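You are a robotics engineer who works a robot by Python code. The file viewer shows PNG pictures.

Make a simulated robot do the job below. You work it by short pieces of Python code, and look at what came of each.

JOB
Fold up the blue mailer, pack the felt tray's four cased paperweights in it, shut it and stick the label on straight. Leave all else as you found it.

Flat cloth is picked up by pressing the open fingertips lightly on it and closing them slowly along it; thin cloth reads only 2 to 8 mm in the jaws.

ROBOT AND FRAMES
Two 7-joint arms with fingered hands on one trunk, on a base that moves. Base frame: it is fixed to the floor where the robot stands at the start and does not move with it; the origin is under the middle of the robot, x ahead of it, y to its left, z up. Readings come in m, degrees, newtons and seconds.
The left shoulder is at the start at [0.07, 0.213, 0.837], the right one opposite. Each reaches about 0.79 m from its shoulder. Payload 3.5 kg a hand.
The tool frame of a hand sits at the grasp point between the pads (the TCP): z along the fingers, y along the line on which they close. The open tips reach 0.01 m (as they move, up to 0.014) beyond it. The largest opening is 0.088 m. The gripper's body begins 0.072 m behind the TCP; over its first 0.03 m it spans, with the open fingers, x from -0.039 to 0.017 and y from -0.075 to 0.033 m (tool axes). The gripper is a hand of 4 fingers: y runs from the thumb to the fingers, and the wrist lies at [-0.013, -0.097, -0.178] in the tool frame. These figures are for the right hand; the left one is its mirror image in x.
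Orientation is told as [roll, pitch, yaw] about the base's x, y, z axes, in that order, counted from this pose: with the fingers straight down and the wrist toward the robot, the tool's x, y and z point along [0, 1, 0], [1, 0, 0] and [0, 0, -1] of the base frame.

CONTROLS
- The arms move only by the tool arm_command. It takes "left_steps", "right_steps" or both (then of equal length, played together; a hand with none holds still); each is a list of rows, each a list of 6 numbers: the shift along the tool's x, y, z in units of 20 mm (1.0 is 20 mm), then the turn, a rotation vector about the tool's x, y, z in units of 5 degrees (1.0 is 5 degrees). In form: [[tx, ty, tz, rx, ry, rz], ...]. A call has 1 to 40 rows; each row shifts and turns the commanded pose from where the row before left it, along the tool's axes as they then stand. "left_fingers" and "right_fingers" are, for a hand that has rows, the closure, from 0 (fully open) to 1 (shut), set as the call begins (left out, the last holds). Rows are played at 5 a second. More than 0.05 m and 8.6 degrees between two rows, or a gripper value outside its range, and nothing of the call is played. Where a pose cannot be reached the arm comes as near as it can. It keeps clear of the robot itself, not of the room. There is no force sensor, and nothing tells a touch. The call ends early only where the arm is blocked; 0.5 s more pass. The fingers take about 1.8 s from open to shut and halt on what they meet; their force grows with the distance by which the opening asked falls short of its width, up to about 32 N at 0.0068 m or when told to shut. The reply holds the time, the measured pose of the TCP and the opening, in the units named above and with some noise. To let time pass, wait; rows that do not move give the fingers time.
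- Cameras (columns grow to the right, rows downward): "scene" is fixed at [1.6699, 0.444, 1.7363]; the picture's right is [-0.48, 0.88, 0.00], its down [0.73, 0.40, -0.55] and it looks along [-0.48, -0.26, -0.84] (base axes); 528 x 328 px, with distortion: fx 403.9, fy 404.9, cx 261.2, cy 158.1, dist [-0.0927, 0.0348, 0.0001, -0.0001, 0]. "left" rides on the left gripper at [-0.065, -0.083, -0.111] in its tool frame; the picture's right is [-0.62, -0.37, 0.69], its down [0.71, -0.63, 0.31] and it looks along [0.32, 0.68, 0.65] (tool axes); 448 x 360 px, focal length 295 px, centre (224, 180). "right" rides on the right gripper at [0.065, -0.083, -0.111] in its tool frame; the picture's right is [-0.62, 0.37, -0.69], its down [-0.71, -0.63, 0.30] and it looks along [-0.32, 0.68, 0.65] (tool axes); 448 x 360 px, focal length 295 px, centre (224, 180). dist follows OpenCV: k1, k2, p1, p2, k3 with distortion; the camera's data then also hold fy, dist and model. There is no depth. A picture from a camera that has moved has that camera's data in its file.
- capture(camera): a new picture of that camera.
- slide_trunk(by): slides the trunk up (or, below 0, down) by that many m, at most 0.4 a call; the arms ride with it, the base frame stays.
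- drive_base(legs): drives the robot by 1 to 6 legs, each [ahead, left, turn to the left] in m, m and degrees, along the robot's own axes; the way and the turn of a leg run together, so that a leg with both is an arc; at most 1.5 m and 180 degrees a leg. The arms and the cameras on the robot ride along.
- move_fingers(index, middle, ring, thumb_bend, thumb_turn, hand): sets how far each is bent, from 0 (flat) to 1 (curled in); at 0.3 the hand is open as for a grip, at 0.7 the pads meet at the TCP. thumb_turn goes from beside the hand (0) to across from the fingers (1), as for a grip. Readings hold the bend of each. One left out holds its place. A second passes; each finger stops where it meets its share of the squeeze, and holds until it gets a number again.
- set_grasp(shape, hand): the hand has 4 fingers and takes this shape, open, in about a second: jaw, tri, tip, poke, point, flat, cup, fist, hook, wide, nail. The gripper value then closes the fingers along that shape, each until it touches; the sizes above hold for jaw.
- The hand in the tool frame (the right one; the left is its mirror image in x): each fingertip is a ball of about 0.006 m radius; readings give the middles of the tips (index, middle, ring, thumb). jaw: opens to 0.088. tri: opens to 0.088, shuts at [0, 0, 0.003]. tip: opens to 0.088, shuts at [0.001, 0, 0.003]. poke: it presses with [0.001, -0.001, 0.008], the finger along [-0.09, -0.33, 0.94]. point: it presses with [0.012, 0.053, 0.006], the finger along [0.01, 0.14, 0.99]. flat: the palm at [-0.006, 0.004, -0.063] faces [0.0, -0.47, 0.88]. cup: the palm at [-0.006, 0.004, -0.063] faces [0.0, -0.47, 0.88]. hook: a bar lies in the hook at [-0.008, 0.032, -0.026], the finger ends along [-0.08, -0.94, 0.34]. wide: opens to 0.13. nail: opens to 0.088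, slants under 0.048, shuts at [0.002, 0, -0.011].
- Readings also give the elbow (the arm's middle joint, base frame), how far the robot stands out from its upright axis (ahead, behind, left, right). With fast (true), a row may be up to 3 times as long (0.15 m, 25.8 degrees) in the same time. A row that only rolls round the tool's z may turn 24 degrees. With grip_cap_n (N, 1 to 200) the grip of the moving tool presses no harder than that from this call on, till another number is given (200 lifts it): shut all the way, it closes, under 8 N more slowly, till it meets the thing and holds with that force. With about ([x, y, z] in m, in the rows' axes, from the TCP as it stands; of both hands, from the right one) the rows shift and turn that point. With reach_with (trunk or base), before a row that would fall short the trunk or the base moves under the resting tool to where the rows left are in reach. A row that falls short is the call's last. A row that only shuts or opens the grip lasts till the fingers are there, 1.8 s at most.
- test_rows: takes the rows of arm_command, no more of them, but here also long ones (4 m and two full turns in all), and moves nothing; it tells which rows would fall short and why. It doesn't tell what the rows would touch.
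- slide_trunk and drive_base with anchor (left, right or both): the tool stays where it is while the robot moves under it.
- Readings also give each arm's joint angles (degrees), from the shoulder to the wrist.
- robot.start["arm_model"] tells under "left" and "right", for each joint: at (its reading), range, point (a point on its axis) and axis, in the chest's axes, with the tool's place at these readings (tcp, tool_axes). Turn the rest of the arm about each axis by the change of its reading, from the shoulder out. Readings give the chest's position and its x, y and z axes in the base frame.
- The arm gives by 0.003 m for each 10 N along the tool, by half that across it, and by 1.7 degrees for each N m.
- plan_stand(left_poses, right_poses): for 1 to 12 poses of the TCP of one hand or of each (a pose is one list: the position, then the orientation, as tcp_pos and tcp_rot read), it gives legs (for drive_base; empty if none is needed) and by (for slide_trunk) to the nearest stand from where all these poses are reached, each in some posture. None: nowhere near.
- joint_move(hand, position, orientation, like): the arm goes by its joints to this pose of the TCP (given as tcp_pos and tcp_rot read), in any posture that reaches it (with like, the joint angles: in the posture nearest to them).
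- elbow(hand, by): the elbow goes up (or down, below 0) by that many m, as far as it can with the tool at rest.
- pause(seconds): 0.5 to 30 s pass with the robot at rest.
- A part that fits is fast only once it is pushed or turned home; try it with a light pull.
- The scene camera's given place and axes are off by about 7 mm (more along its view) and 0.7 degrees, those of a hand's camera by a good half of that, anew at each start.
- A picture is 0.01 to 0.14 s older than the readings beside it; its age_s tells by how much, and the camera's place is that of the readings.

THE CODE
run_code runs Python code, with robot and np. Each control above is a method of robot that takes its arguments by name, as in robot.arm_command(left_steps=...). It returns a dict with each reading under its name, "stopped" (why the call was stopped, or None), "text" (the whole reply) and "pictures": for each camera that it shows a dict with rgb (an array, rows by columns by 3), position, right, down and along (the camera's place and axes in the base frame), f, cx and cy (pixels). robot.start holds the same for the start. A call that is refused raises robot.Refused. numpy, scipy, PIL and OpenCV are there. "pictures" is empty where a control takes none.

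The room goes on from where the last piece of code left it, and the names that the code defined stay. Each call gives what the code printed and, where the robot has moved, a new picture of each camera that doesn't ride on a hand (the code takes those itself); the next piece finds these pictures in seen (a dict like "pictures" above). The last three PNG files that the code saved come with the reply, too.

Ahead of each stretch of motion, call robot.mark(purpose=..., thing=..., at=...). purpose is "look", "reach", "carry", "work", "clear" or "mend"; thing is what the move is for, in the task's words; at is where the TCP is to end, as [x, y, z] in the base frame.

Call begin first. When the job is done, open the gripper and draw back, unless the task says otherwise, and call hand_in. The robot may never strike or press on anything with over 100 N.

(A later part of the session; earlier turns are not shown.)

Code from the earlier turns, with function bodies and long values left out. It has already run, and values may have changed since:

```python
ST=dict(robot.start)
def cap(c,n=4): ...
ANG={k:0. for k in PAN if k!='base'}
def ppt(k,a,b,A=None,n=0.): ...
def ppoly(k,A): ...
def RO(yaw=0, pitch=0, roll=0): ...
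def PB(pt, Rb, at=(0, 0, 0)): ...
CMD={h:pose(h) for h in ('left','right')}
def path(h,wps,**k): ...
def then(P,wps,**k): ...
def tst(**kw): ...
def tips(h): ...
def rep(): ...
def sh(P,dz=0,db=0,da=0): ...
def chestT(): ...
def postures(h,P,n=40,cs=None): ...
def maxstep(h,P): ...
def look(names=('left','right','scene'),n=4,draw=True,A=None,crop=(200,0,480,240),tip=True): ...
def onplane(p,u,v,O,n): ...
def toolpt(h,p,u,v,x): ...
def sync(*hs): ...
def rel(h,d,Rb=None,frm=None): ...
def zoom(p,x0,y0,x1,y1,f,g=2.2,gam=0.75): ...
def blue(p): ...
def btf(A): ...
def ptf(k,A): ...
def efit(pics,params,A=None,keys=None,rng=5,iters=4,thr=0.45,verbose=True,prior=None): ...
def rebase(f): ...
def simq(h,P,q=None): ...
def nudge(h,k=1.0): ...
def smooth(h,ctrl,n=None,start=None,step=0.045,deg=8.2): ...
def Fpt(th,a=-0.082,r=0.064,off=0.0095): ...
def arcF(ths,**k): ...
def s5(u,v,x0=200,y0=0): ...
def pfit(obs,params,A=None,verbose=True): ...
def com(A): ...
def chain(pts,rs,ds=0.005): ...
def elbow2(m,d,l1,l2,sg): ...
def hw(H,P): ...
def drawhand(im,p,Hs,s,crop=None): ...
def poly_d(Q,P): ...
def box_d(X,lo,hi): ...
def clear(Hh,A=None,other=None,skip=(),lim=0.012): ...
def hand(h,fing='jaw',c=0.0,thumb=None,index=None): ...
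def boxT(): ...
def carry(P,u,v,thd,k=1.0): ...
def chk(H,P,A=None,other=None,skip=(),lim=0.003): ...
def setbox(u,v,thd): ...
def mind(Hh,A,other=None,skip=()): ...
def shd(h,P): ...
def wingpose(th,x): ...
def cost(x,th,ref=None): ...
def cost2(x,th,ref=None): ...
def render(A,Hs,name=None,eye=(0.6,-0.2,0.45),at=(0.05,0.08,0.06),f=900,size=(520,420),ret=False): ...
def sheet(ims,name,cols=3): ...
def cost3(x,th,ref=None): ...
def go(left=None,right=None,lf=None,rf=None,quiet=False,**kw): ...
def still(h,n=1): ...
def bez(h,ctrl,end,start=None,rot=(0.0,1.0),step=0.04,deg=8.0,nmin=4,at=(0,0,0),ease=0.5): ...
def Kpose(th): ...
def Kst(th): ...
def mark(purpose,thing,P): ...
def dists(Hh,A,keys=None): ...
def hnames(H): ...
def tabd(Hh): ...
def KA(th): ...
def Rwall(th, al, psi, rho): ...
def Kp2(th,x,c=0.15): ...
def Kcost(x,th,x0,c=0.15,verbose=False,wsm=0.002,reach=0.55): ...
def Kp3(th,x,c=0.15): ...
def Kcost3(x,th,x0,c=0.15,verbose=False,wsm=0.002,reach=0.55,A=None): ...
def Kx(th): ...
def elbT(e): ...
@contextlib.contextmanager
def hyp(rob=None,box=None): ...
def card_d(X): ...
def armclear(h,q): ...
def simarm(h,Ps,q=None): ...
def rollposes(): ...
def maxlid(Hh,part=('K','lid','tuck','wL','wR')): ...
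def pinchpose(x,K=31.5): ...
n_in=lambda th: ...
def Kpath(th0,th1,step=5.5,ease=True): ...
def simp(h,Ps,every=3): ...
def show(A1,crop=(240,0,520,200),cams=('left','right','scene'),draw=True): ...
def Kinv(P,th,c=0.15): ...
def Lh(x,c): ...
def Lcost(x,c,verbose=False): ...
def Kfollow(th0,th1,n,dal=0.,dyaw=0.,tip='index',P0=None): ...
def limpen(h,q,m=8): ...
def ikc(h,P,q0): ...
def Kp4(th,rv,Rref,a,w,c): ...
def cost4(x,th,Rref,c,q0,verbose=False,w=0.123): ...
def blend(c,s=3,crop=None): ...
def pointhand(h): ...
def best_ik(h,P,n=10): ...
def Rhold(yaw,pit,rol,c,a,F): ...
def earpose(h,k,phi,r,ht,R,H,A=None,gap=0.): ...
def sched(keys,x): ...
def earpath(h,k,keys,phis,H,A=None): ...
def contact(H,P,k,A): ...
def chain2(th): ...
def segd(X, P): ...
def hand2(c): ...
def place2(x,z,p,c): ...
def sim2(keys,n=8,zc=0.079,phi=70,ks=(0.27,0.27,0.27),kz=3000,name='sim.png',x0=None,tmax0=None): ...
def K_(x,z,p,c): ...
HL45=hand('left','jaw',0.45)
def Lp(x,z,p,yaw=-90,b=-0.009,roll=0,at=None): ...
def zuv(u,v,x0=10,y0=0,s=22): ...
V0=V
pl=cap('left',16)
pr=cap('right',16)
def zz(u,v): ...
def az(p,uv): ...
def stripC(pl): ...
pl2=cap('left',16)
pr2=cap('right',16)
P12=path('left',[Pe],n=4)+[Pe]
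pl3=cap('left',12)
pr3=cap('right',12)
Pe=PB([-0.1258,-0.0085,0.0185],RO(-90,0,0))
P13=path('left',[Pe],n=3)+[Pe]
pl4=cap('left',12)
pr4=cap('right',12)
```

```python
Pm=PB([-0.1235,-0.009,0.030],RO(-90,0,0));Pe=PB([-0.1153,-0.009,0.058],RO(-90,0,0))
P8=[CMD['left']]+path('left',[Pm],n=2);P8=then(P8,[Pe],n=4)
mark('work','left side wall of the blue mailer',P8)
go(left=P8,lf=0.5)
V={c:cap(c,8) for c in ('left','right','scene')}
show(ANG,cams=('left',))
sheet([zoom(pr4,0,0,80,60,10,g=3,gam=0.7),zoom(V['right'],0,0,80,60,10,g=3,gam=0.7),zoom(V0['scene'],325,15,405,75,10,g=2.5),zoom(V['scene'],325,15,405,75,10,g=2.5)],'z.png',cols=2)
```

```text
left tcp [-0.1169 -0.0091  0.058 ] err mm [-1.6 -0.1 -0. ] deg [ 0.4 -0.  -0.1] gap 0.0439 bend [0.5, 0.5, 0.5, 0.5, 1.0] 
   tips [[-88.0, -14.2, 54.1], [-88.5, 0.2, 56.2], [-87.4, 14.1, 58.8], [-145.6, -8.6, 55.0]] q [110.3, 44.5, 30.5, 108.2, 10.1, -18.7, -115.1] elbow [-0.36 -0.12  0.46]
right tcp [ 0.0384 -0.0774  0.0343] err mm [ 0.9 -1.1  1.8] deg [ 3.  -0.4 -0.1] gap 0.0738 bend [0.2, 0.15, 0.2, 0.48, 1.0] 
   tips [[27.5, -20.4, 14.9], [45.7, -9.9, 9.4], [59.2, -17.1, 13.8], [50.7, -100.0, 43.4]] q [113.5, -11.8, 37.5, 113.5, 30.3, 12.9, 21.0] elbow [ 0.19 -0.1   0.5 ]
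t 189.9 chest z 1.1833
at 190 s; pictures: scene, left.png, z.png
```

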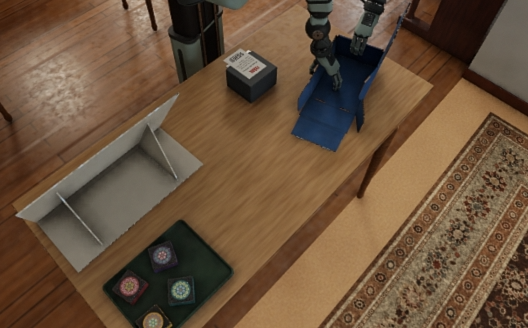

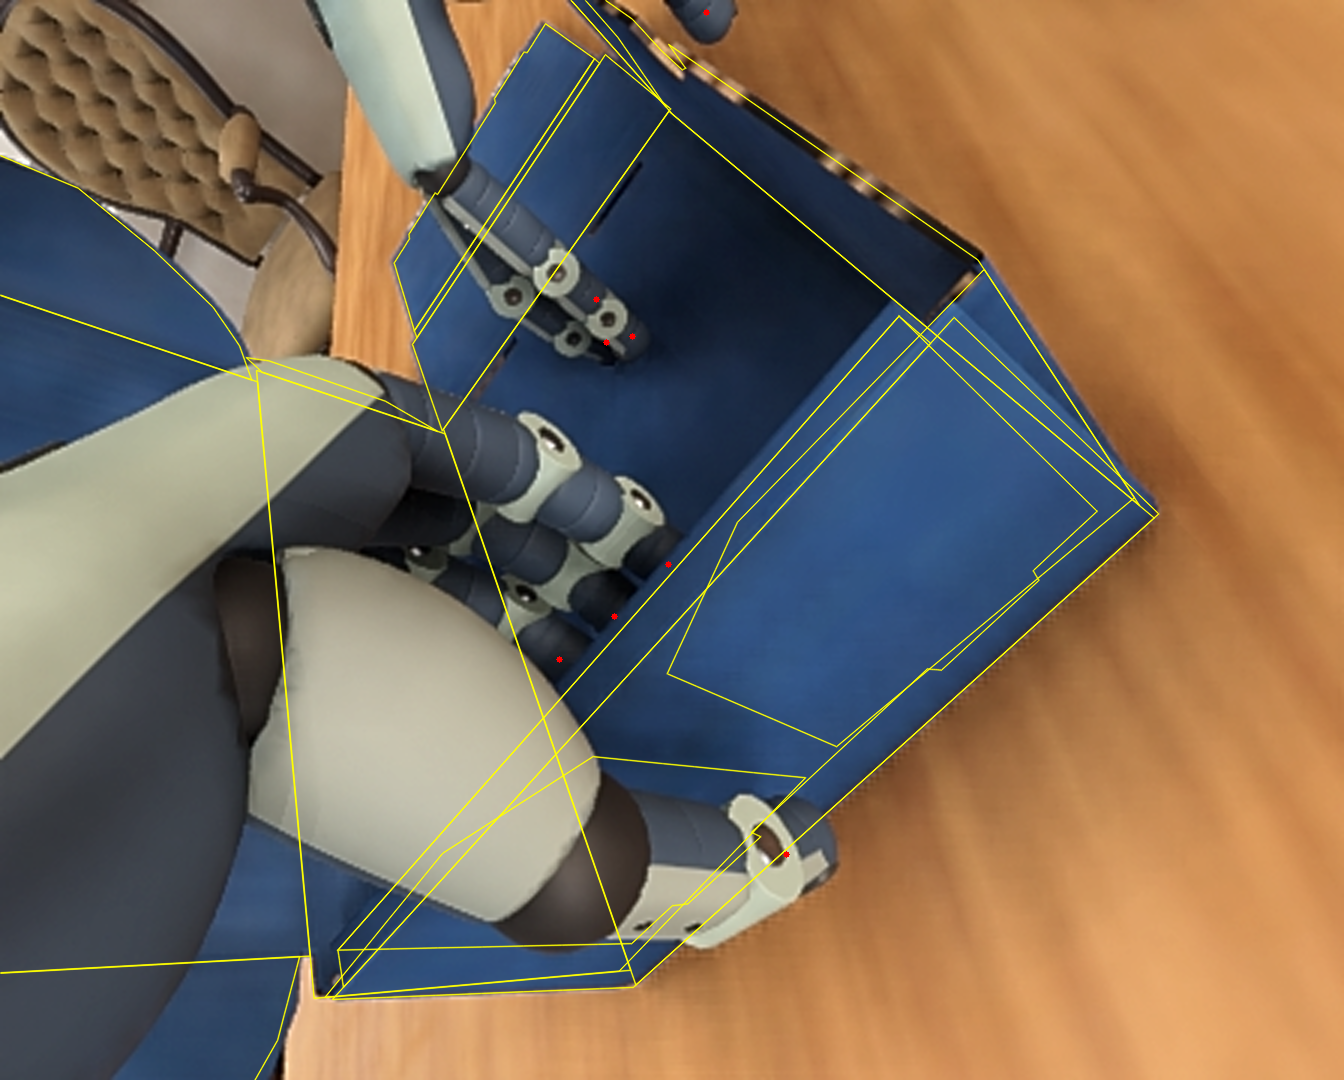

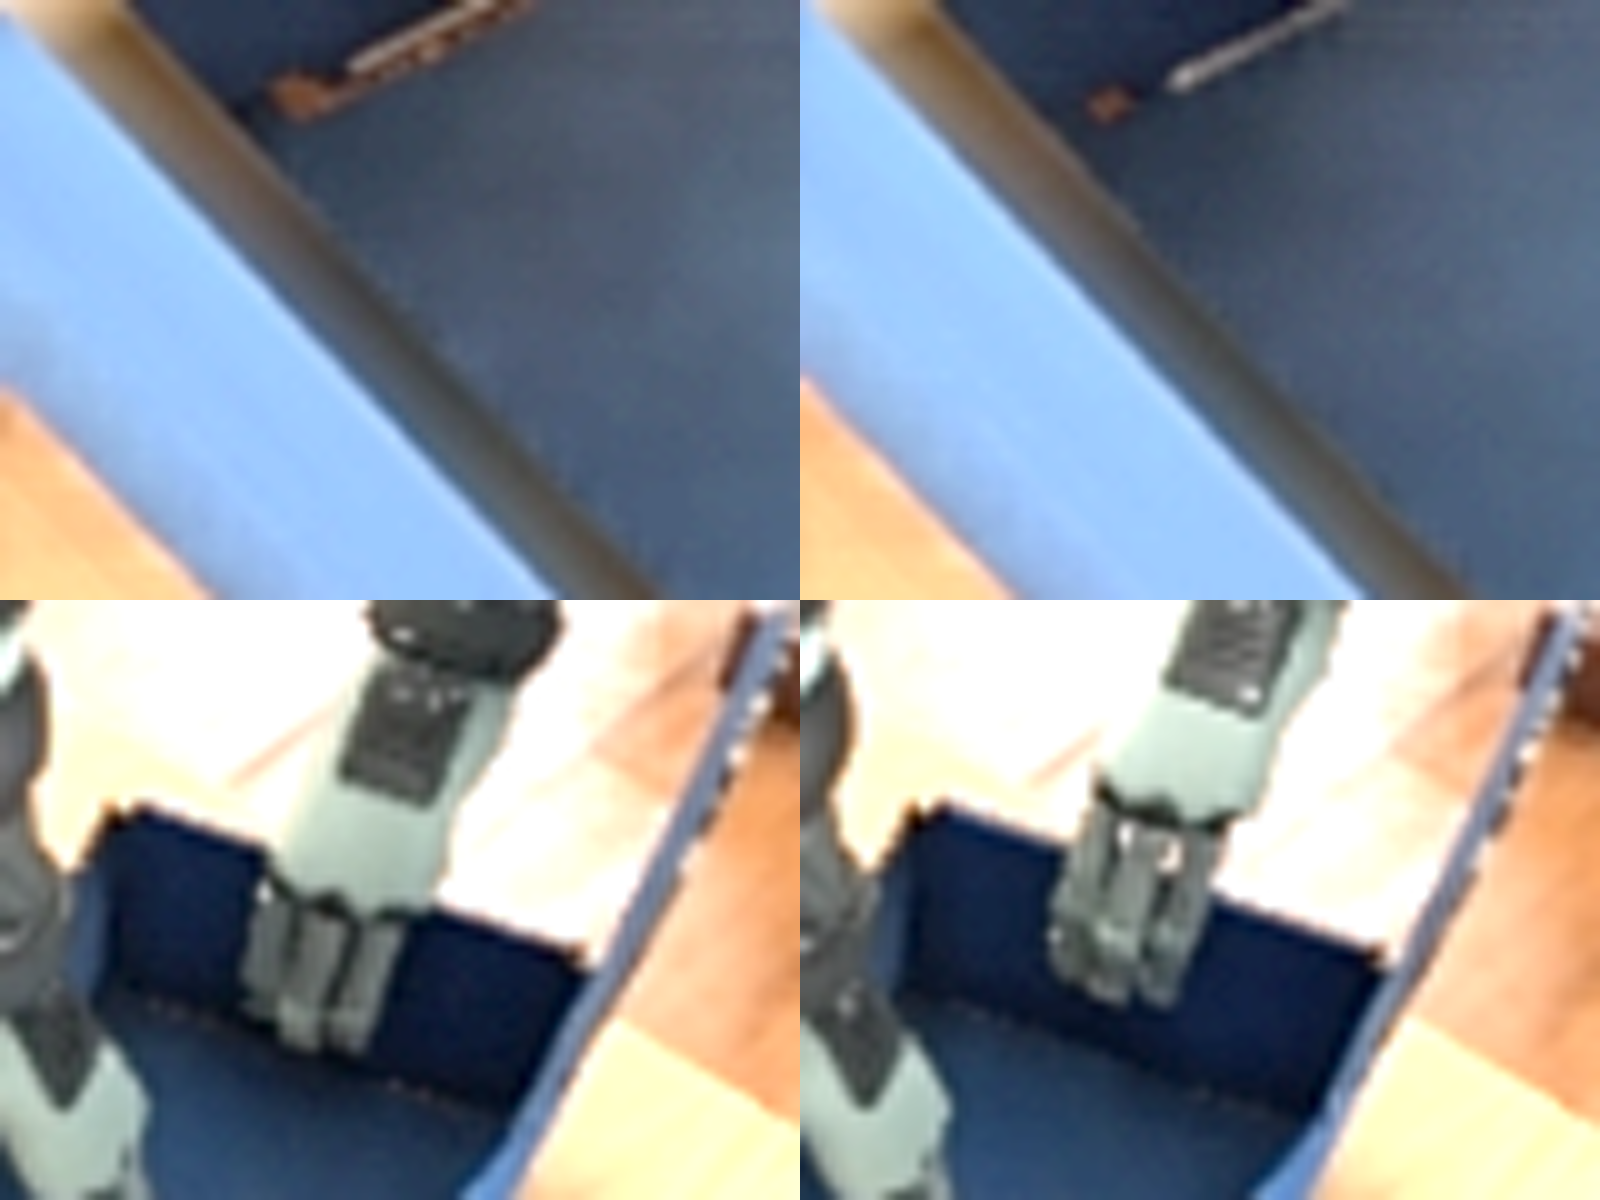

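```python
HL2=hand('left','jaw',0.2);mt=HL2['middle'][-1,:3];it=HL2['index'][-1,:3];print(mt,it)
aT=-0.1132-(mt[1]+it[1])/2
Pa=PB([aT,-0.004,0.097],RO(-90,0,0));Pb=PB([aT,-0.004,0.0805],RO(-90,0,0))
P14=bez('left',[[-0.117,-0.008,0.092],[-0.125,-0.006,0.104]],Pa,step=0.018);n1=len(P14);P14=then(P14,[Pb],n=4)+[Pb]
print(len(P14),chk(HL2,P14[:n1],lim=0.006),chk(HL45,P14[:3],lim=0.006))
prev=V
if tst(left=P14):
    mark('work','top of the left side wall of the blue mailer',P14)
    go(left=P14,lf=0.2)
    V={c:cap(c,8) for c in ('left','right','scene')}
    show(ANG,cams=('left',))
    sheet([zoom(prev['right'],10,0,70,25,22,g=3.5,gam=0.75),zoom(V['right'],10,0,70,25,22,g=3.5,gam=0.75)],'z.png',cols=1)
```

```text
[0.009   0.0408  0.00655] [-0.0045   0.0408   0.00555]
11 {} {}
every row is in reach
left tcp [-0.1529 -0.0026  0.088 ] err mm [1.1 1.4 7.5] deg [ 0.8 -1.2 -0.5] gap 0.0711 bend [0.38, 0.39, 0.38, 0.37, 0.99] 
   tips [[-111.7, -7.1, 84.4], [-111.9, 5.9, 86.7], [-111.6, 19.9, 88.9], [-195.1, -2.5, 84.2]] q [116.6, 50.3, 28.1, 107.6, 13.4, -25.7, -118.9] elbow [-0.39 -0.15  0.47]
right tcp [ 0.0393 -0.0778  0.034 ] err mm [ 1.8 -1.6  1.5] deg [ 3.  -0.4  0.1] gap 0.0738 bend [0.2, 0.14, 0.2, 0.48, 1.0] 
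   tips [[28.2, -20.8, 14.6], [47.4, -8.8, 9.7], [59.9, -17.5, 13.5], [51.6, -100.4, 43.1]] q [113.1, -11.8, 37.3, 113.1, 30.1, 13.0, 20.7] elbow [ 0.19 -0.1   0.5 ]
t 192.4 chest z 1.185
at 192 s; pictures: scene, left.png, z.png
```

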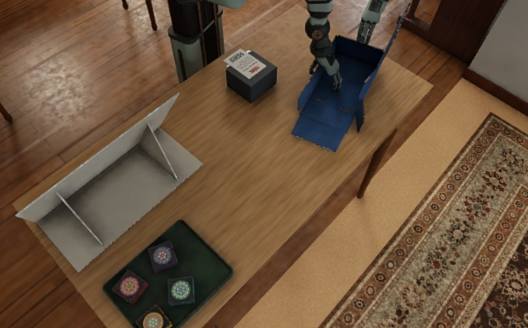

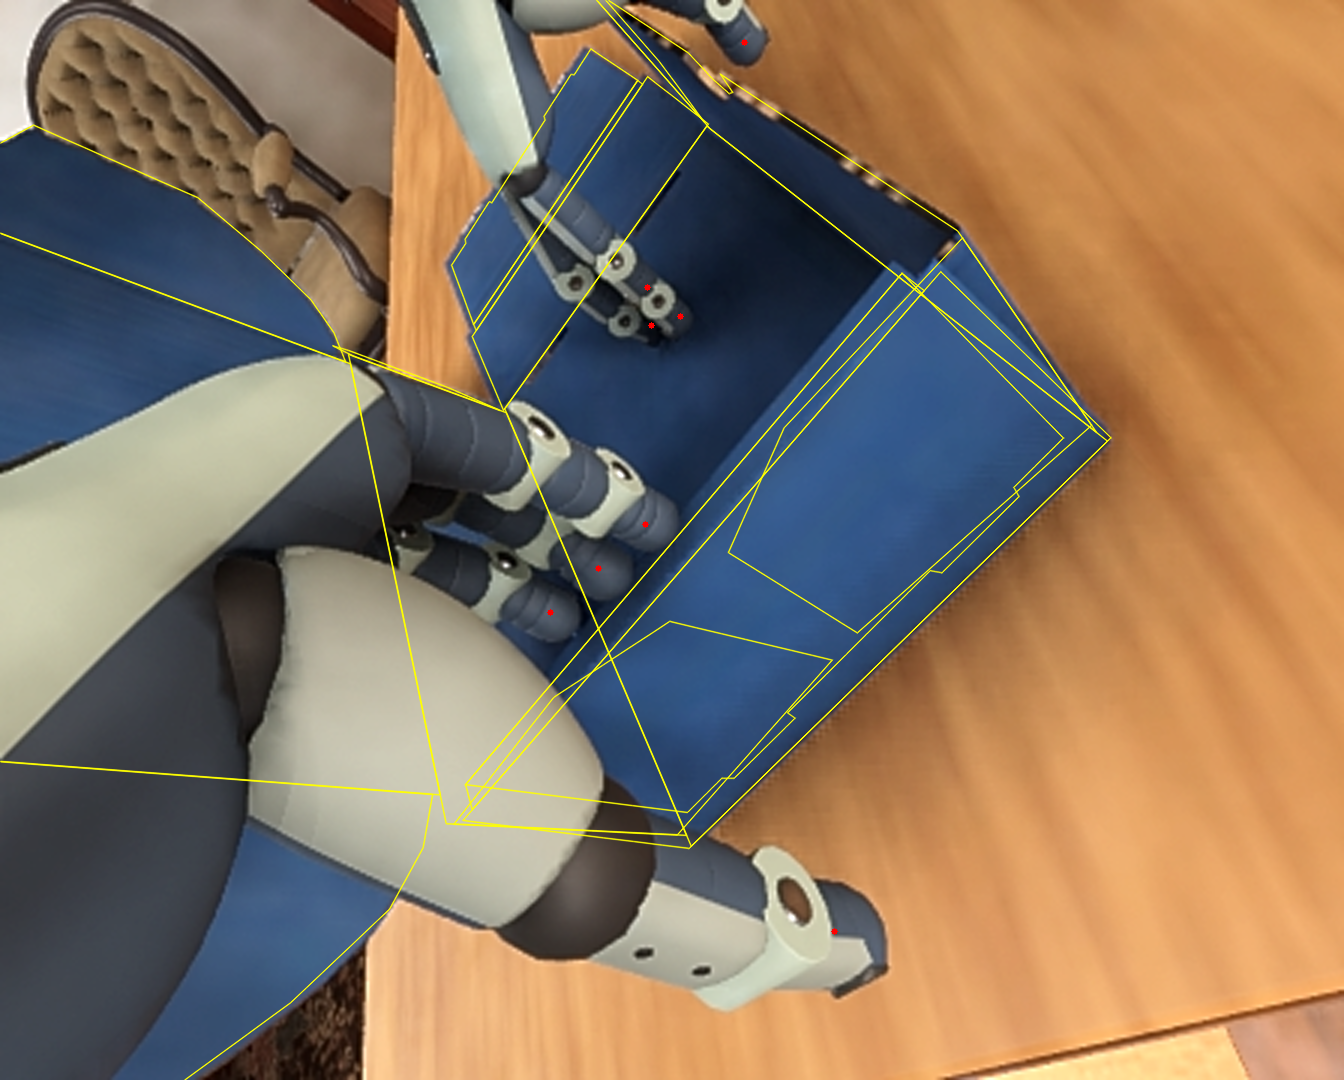

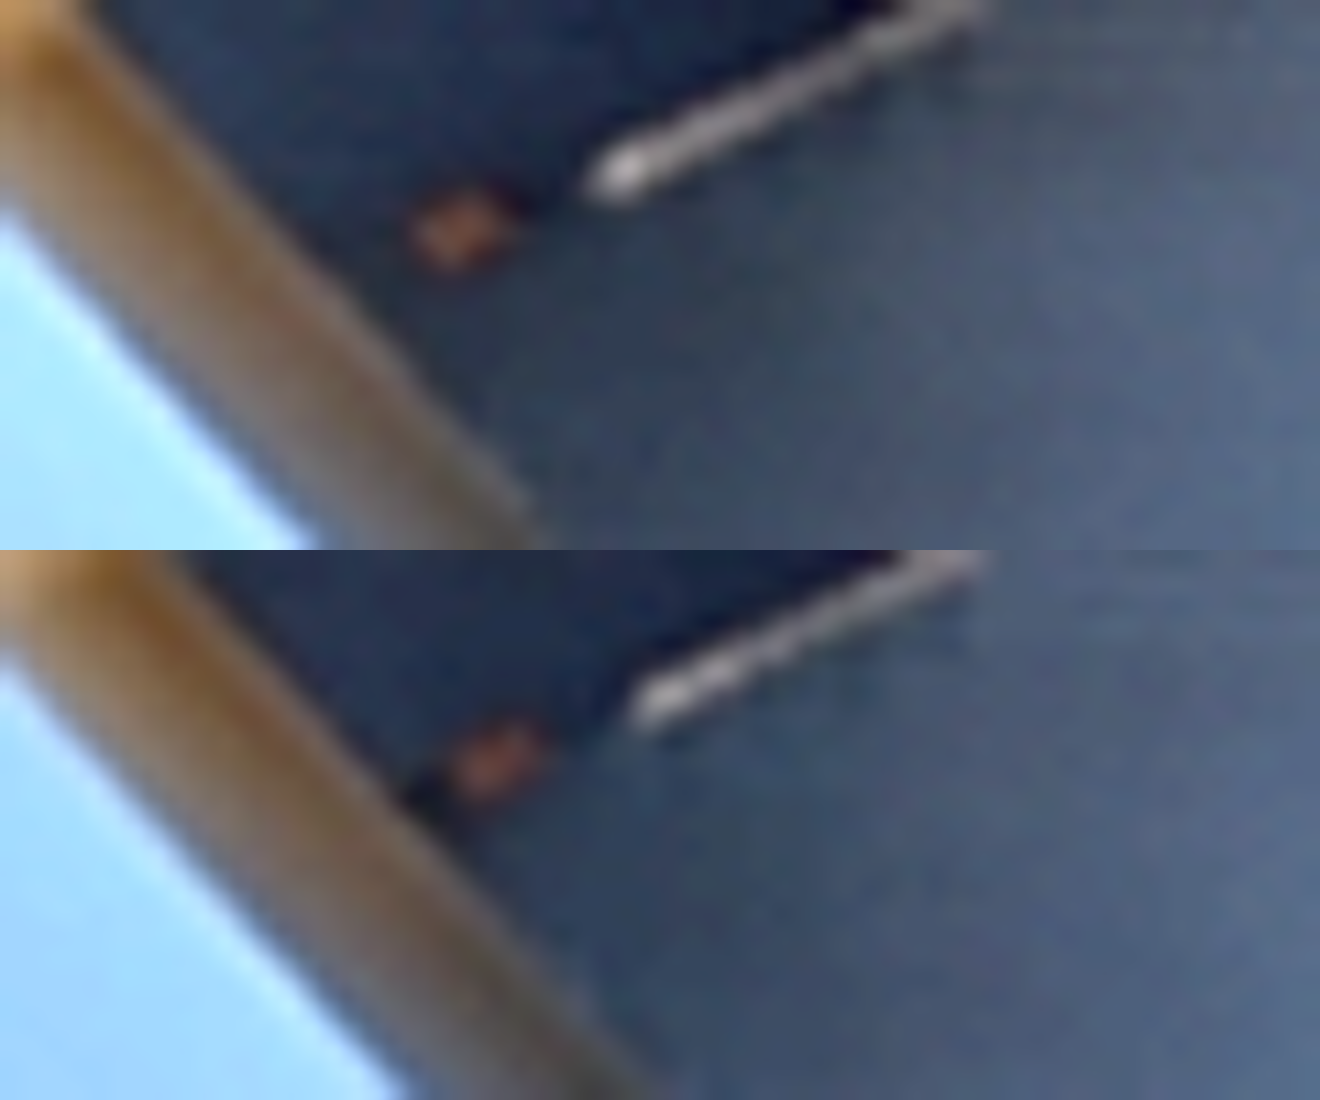

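```python
prev=V
Pb=PB([aT-0.0005,-0.004,0.0765],RO(-90,0,0));P15=path('left',[Pb],n=2)+[Pb]
go(left=P15)
V={c:cap(c,10) for c in ('left','right','scene')}
sheet([zoom(prev['left'],270,60,350,130,10,g=1.8,gam=0.8),zoom(V['left'],270,60,350,130,10,g=1.8,gam=0.8)],'left.png',cols=2)
sheet([zoom(prev['right'],10,0,70,25,22,g=3.5,gam=0.75),zoom(V['right'],10,0,70,25,22,g=3.5,gam=0.75)],'z.png',cols=1)
```

```text
left tcp [-0.1531 -0.0025  0.0867] err mm [ 1.4  1.5 10.2] deg [ 1.  -1.8 -0.4] gap 0.0705 bend [0.38, 0.39, 0.38, 0.37, 0.99] 
   tips [[-111.6, -8.1, 84.7], [-112.1, 6.0, 85.8], [-111.8, 20.0, 88.1], [-195.3, -2.6, 82.5]] q [116.1, 50.6, 28.1, 107.3, 12.7, -26.0, -119.3] elbow [-0.38 -0.15  0.47]
right tcp [ 0.0393 -0.0781  0.0339] err mm [ 1.8 -1.9  1.4] deg [ 3.  -0.4  0.1] gap 0.0738 bend [0.2, 0.14, 0.2, 0.48, 1.0] 
   tips [[28.2, -21.1, 14.5], [47.4, -9.1, 9.6], [59.9, -17.8, 13.4], [51.6, -100.7, 43.0]] q [113.1, -11.8, 37.2, 113.0, 30.1, 12.9, 20.7] elbow [ 0.19 -0.1   0.5 ]
t 193.5 chest z 1.1859
at 193 s; pictures: scene, left.png, z.png
```

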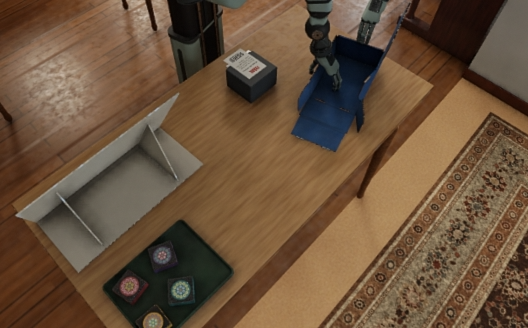

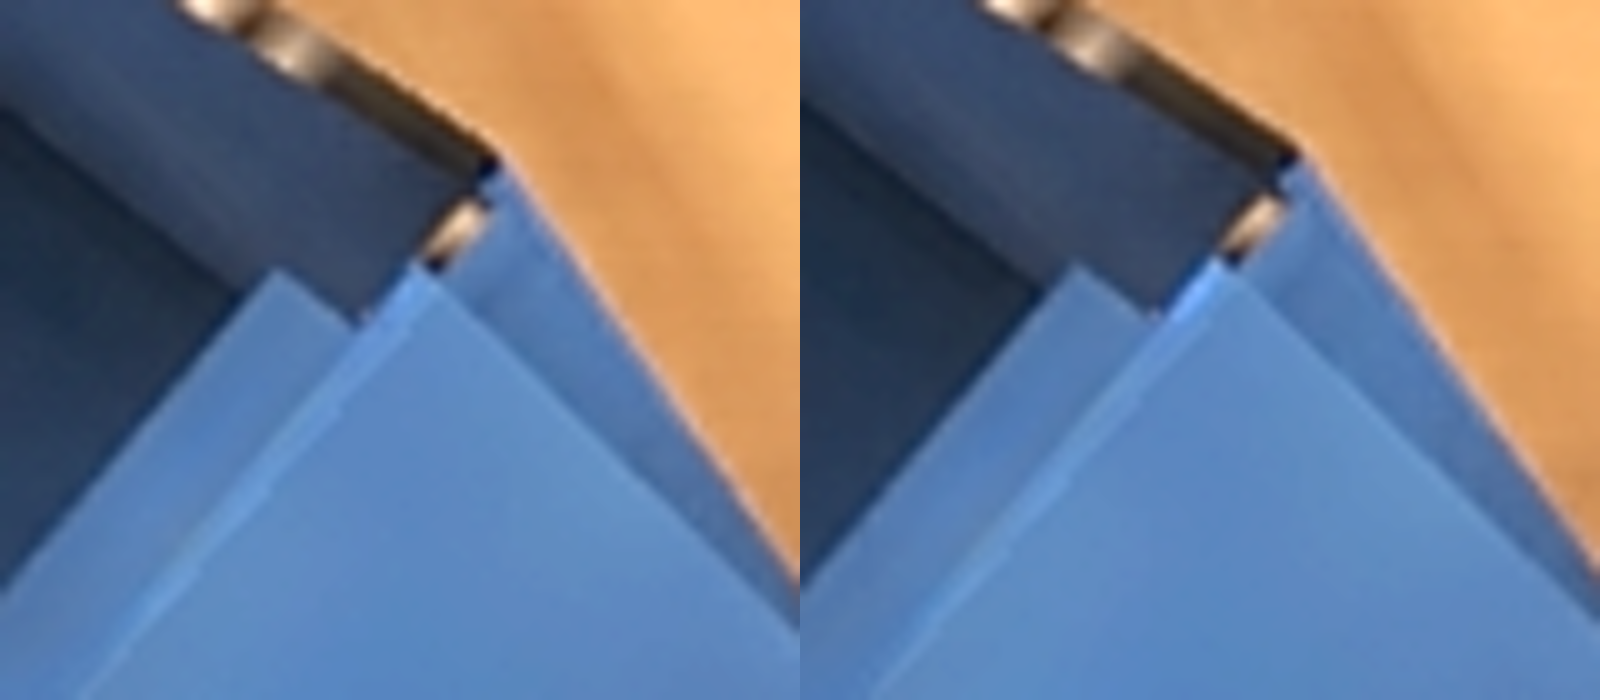

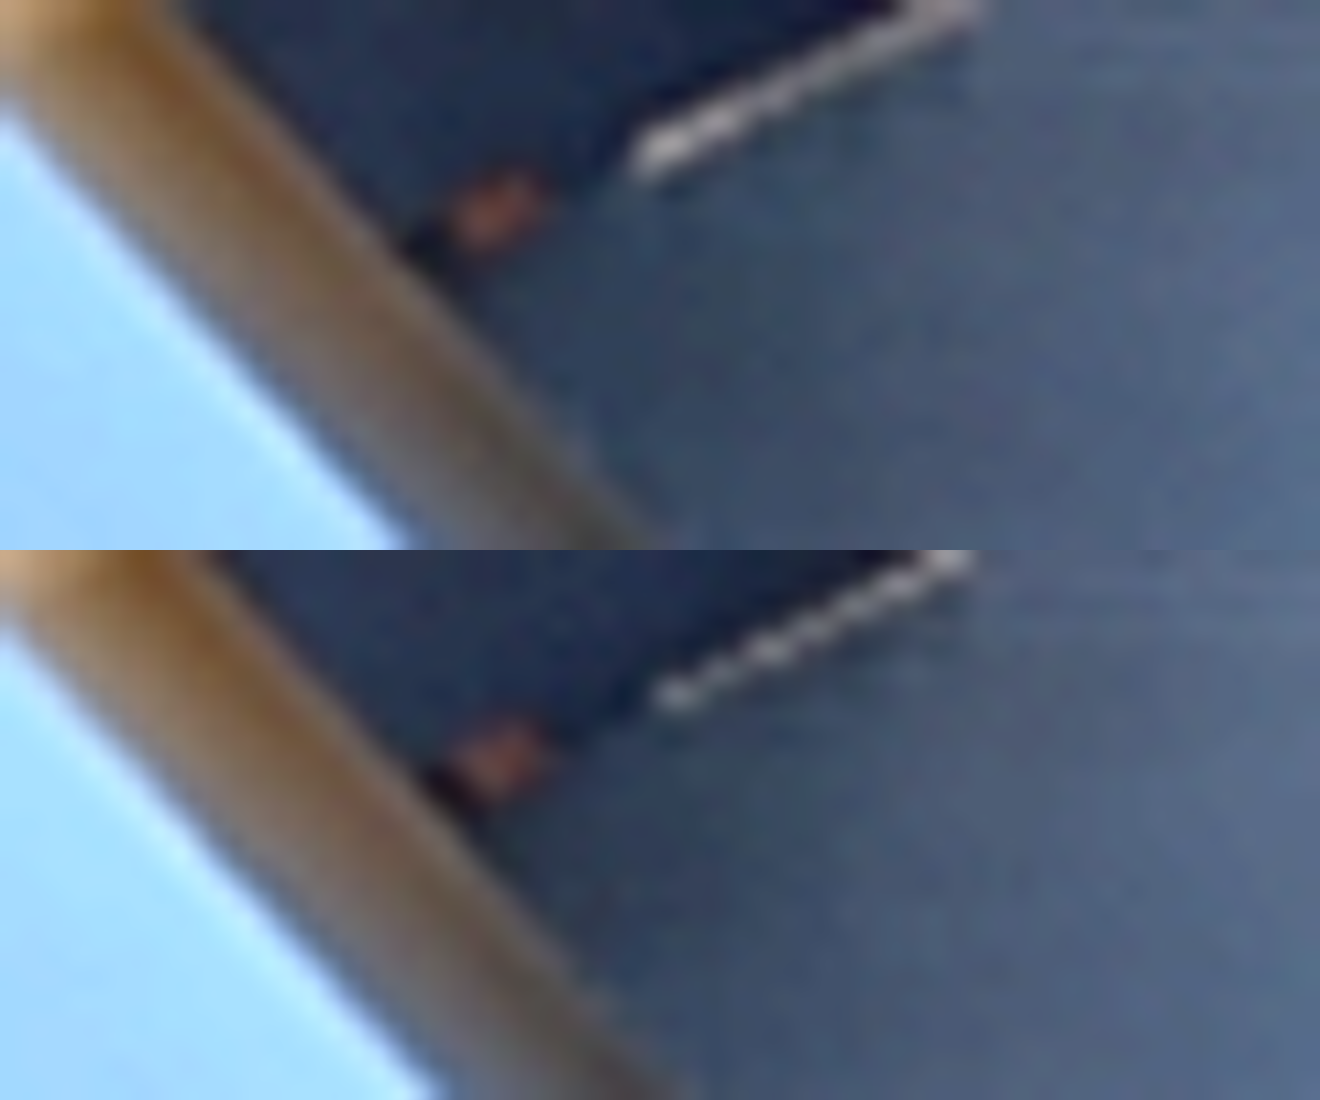

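```python
prev=V
Pb=PB([aT-0.001,-0.004,0.0725],RO(-90,1.0,0));P15=path('left',[Pb],n=2)+[Pb]
go(left=P15)
V={c:cap(c,10) for c in ('left','right','scene')}
sheet([zoom(prev['left'],270,60,350,130,10,g=1.8,gam=0.8),zoom(V['left'],270,60,350,130,10,g=1.8,gam=0.8)],'left.png',cols=2)
sheet([zoom(prev['right'],10,0,70,25,22,g=3.5,gam=0.75),zoom(V['right'],10,0,70,25,22,g=3.5,gam=0.75)],'z.png',cols=1)
```

```text
left tcp [-0.1525 -0.0023  0.0838] err mm [ 2.5  1.7 11.3] deg [ 1.2 -2.3 -0.5] gap 0.0716 bend [0.38, 0.38, 0.38, 0.37, 0.99] 
   tips [[-110.5, -8.5, 82.9], [-111.1, 6.0, 83.6], [-111.2, 20.2, 86.3], [-194.5, -2.2, 78.5]] q [115.3, 51.4, 28.0, 106.7, 11.3, -26.9, -120.1] elbow [-0.39 -0.15  0.47]
right tcp [ 0.0393 -0.0783  0.0345] err mm [ 1.8 -2.1  2. ] deg [ 2.9 -0.4 -0.1] gap 0.0739 bend [0.2, 0.14, 0.2, 0.47, 1.0] 
   tips [[28.4, -21.3, 15.0], [48.5, -8.6, 10.0], [60.1, -18.1, 13.9], [51.5, -100.9, 43.7]] q [113.0, -11.8, 37.2, 112.9, 30.0, 12.8, 20.6] elbow [ 0.19 -0.1   0.5 ]
t 194.4 chest z 1.1859
at 194 s; pictures: scene, left.png, z.png
```

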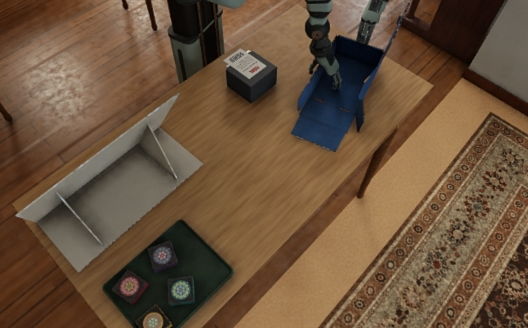

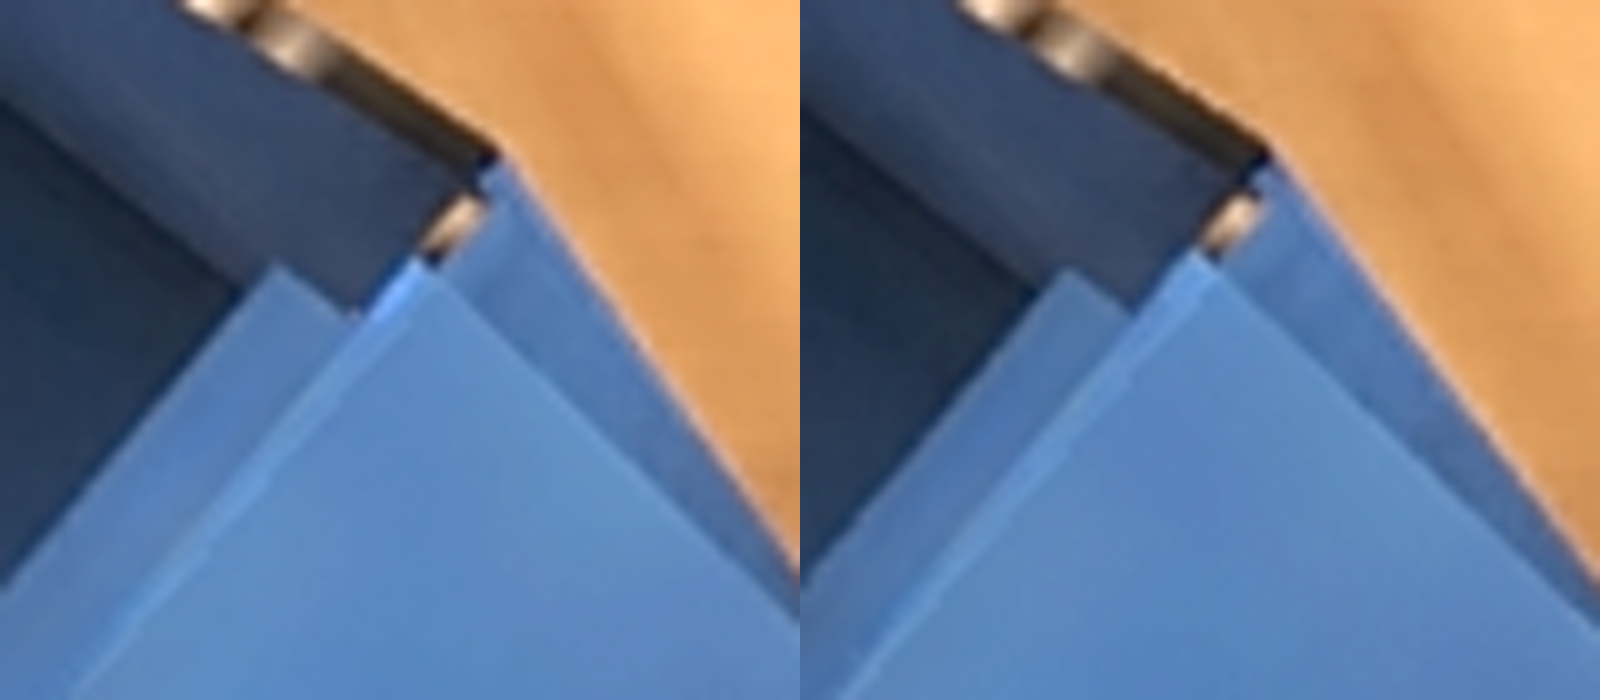

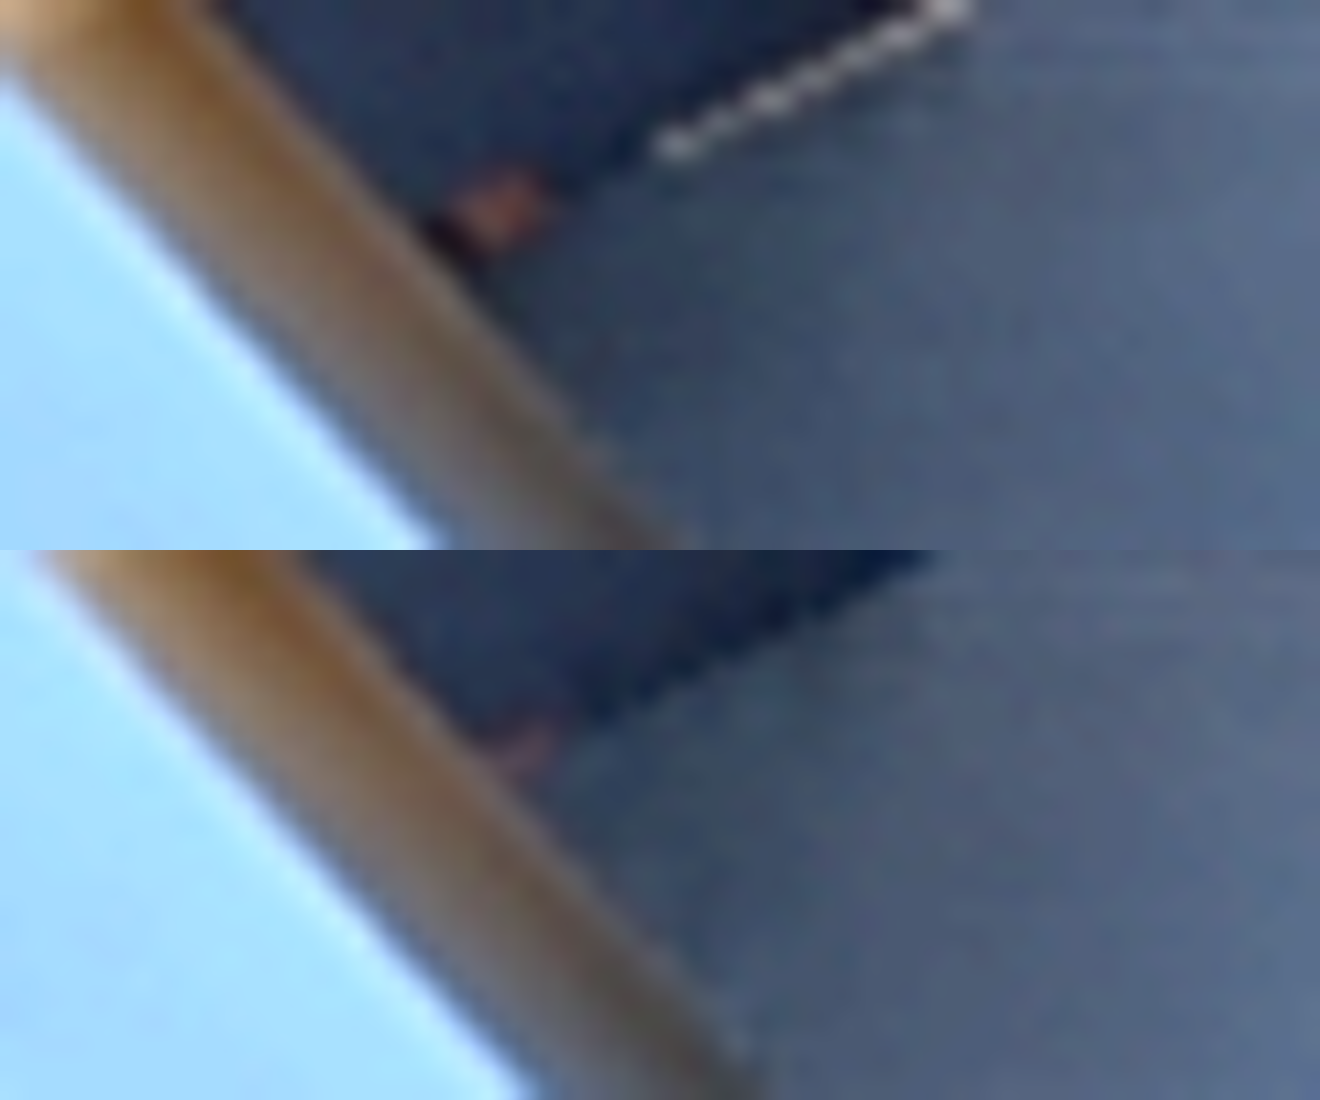

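```python
prev=V
Pb=PB([aT-0.002,-0.004,0.0785],RO(-90,1.0,0));P15=path('left',[Pb],n=2)
go(left=P15)
V={c:cap(c,10) for c in ('left','right','scene')}
sheet([zoom(prev['right'],10,0,70,25,22,g=3.5,gam=0.75),zoom(V['right'],10,0,70,25,22,g=3.5,gam=0.75)],'z.png',cols=1)
f=efit([V['left'],V['scene']],['da','db','dth','F','K','lid','wR','eBR','eFR'],{**ANG,'F':86,'K':86},keys=['oR','iR','base','F','K','lid','tuck','wR','eBR','eFR','oL'],rng=4,iters=6)
show({**ANG,**f},cams=('left','scene'))
```

```text
left tcp [-0.155  -0.0033  0.0858] err mm [1.  0.7 7.3] deg [ 0.8 -1.6 -0.4] gap 0.0733 bend [0.38, 0.36, 0.38, 0.37, 0.99] 
   tips [[-113.8, -8.3, 85.0], [-112.0, 5.2, 84.3], [-113.8, 19.2, 87.7], [-197.1, -3.3, 81.0]] q [116.1, 51.3, 27.7, 106.9, 12.2, -27.1, -119.7] elbow [-0.39 -0.15  0.47]
right tcp [ 0.0402 -0.077   0.0335] err mm [ 2.7 -0.8  1. ] deg [ 2.9 -0.4 -0.1] gap 0.0739 bend [0.2, 0.14, 0.2, 0.47, 1.0] 
   tips [[29.3, -20.1, 14.0], [49.6, -9.0, 7.5], [61.1, -16.8, 12.9], [52.5, -99.6, 42.7]] q [113.1, -11.8, 37.3, 113.0, 30.1, 12.8, 20.7] elbow [ 0.19 -0.1   0.5 ]
t 195.1 chest z 1.1853
{'da': (0.9, 1.0), 'db': (1.9, 0.4), 'dth': (-0.4, 0.1), 'F': (84.7, 0.4), 'K': (84.7, 0.3), 'lid': (0.3, 0.6), 'wR': (13.7, 0.9), 'eBR': (-21.3, 1.6), 'eFR': (-6.3, 0.7)} n [40, 280] med 0.47
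at 195 s; pictures: scene, z.png, left.png, scene.png
```

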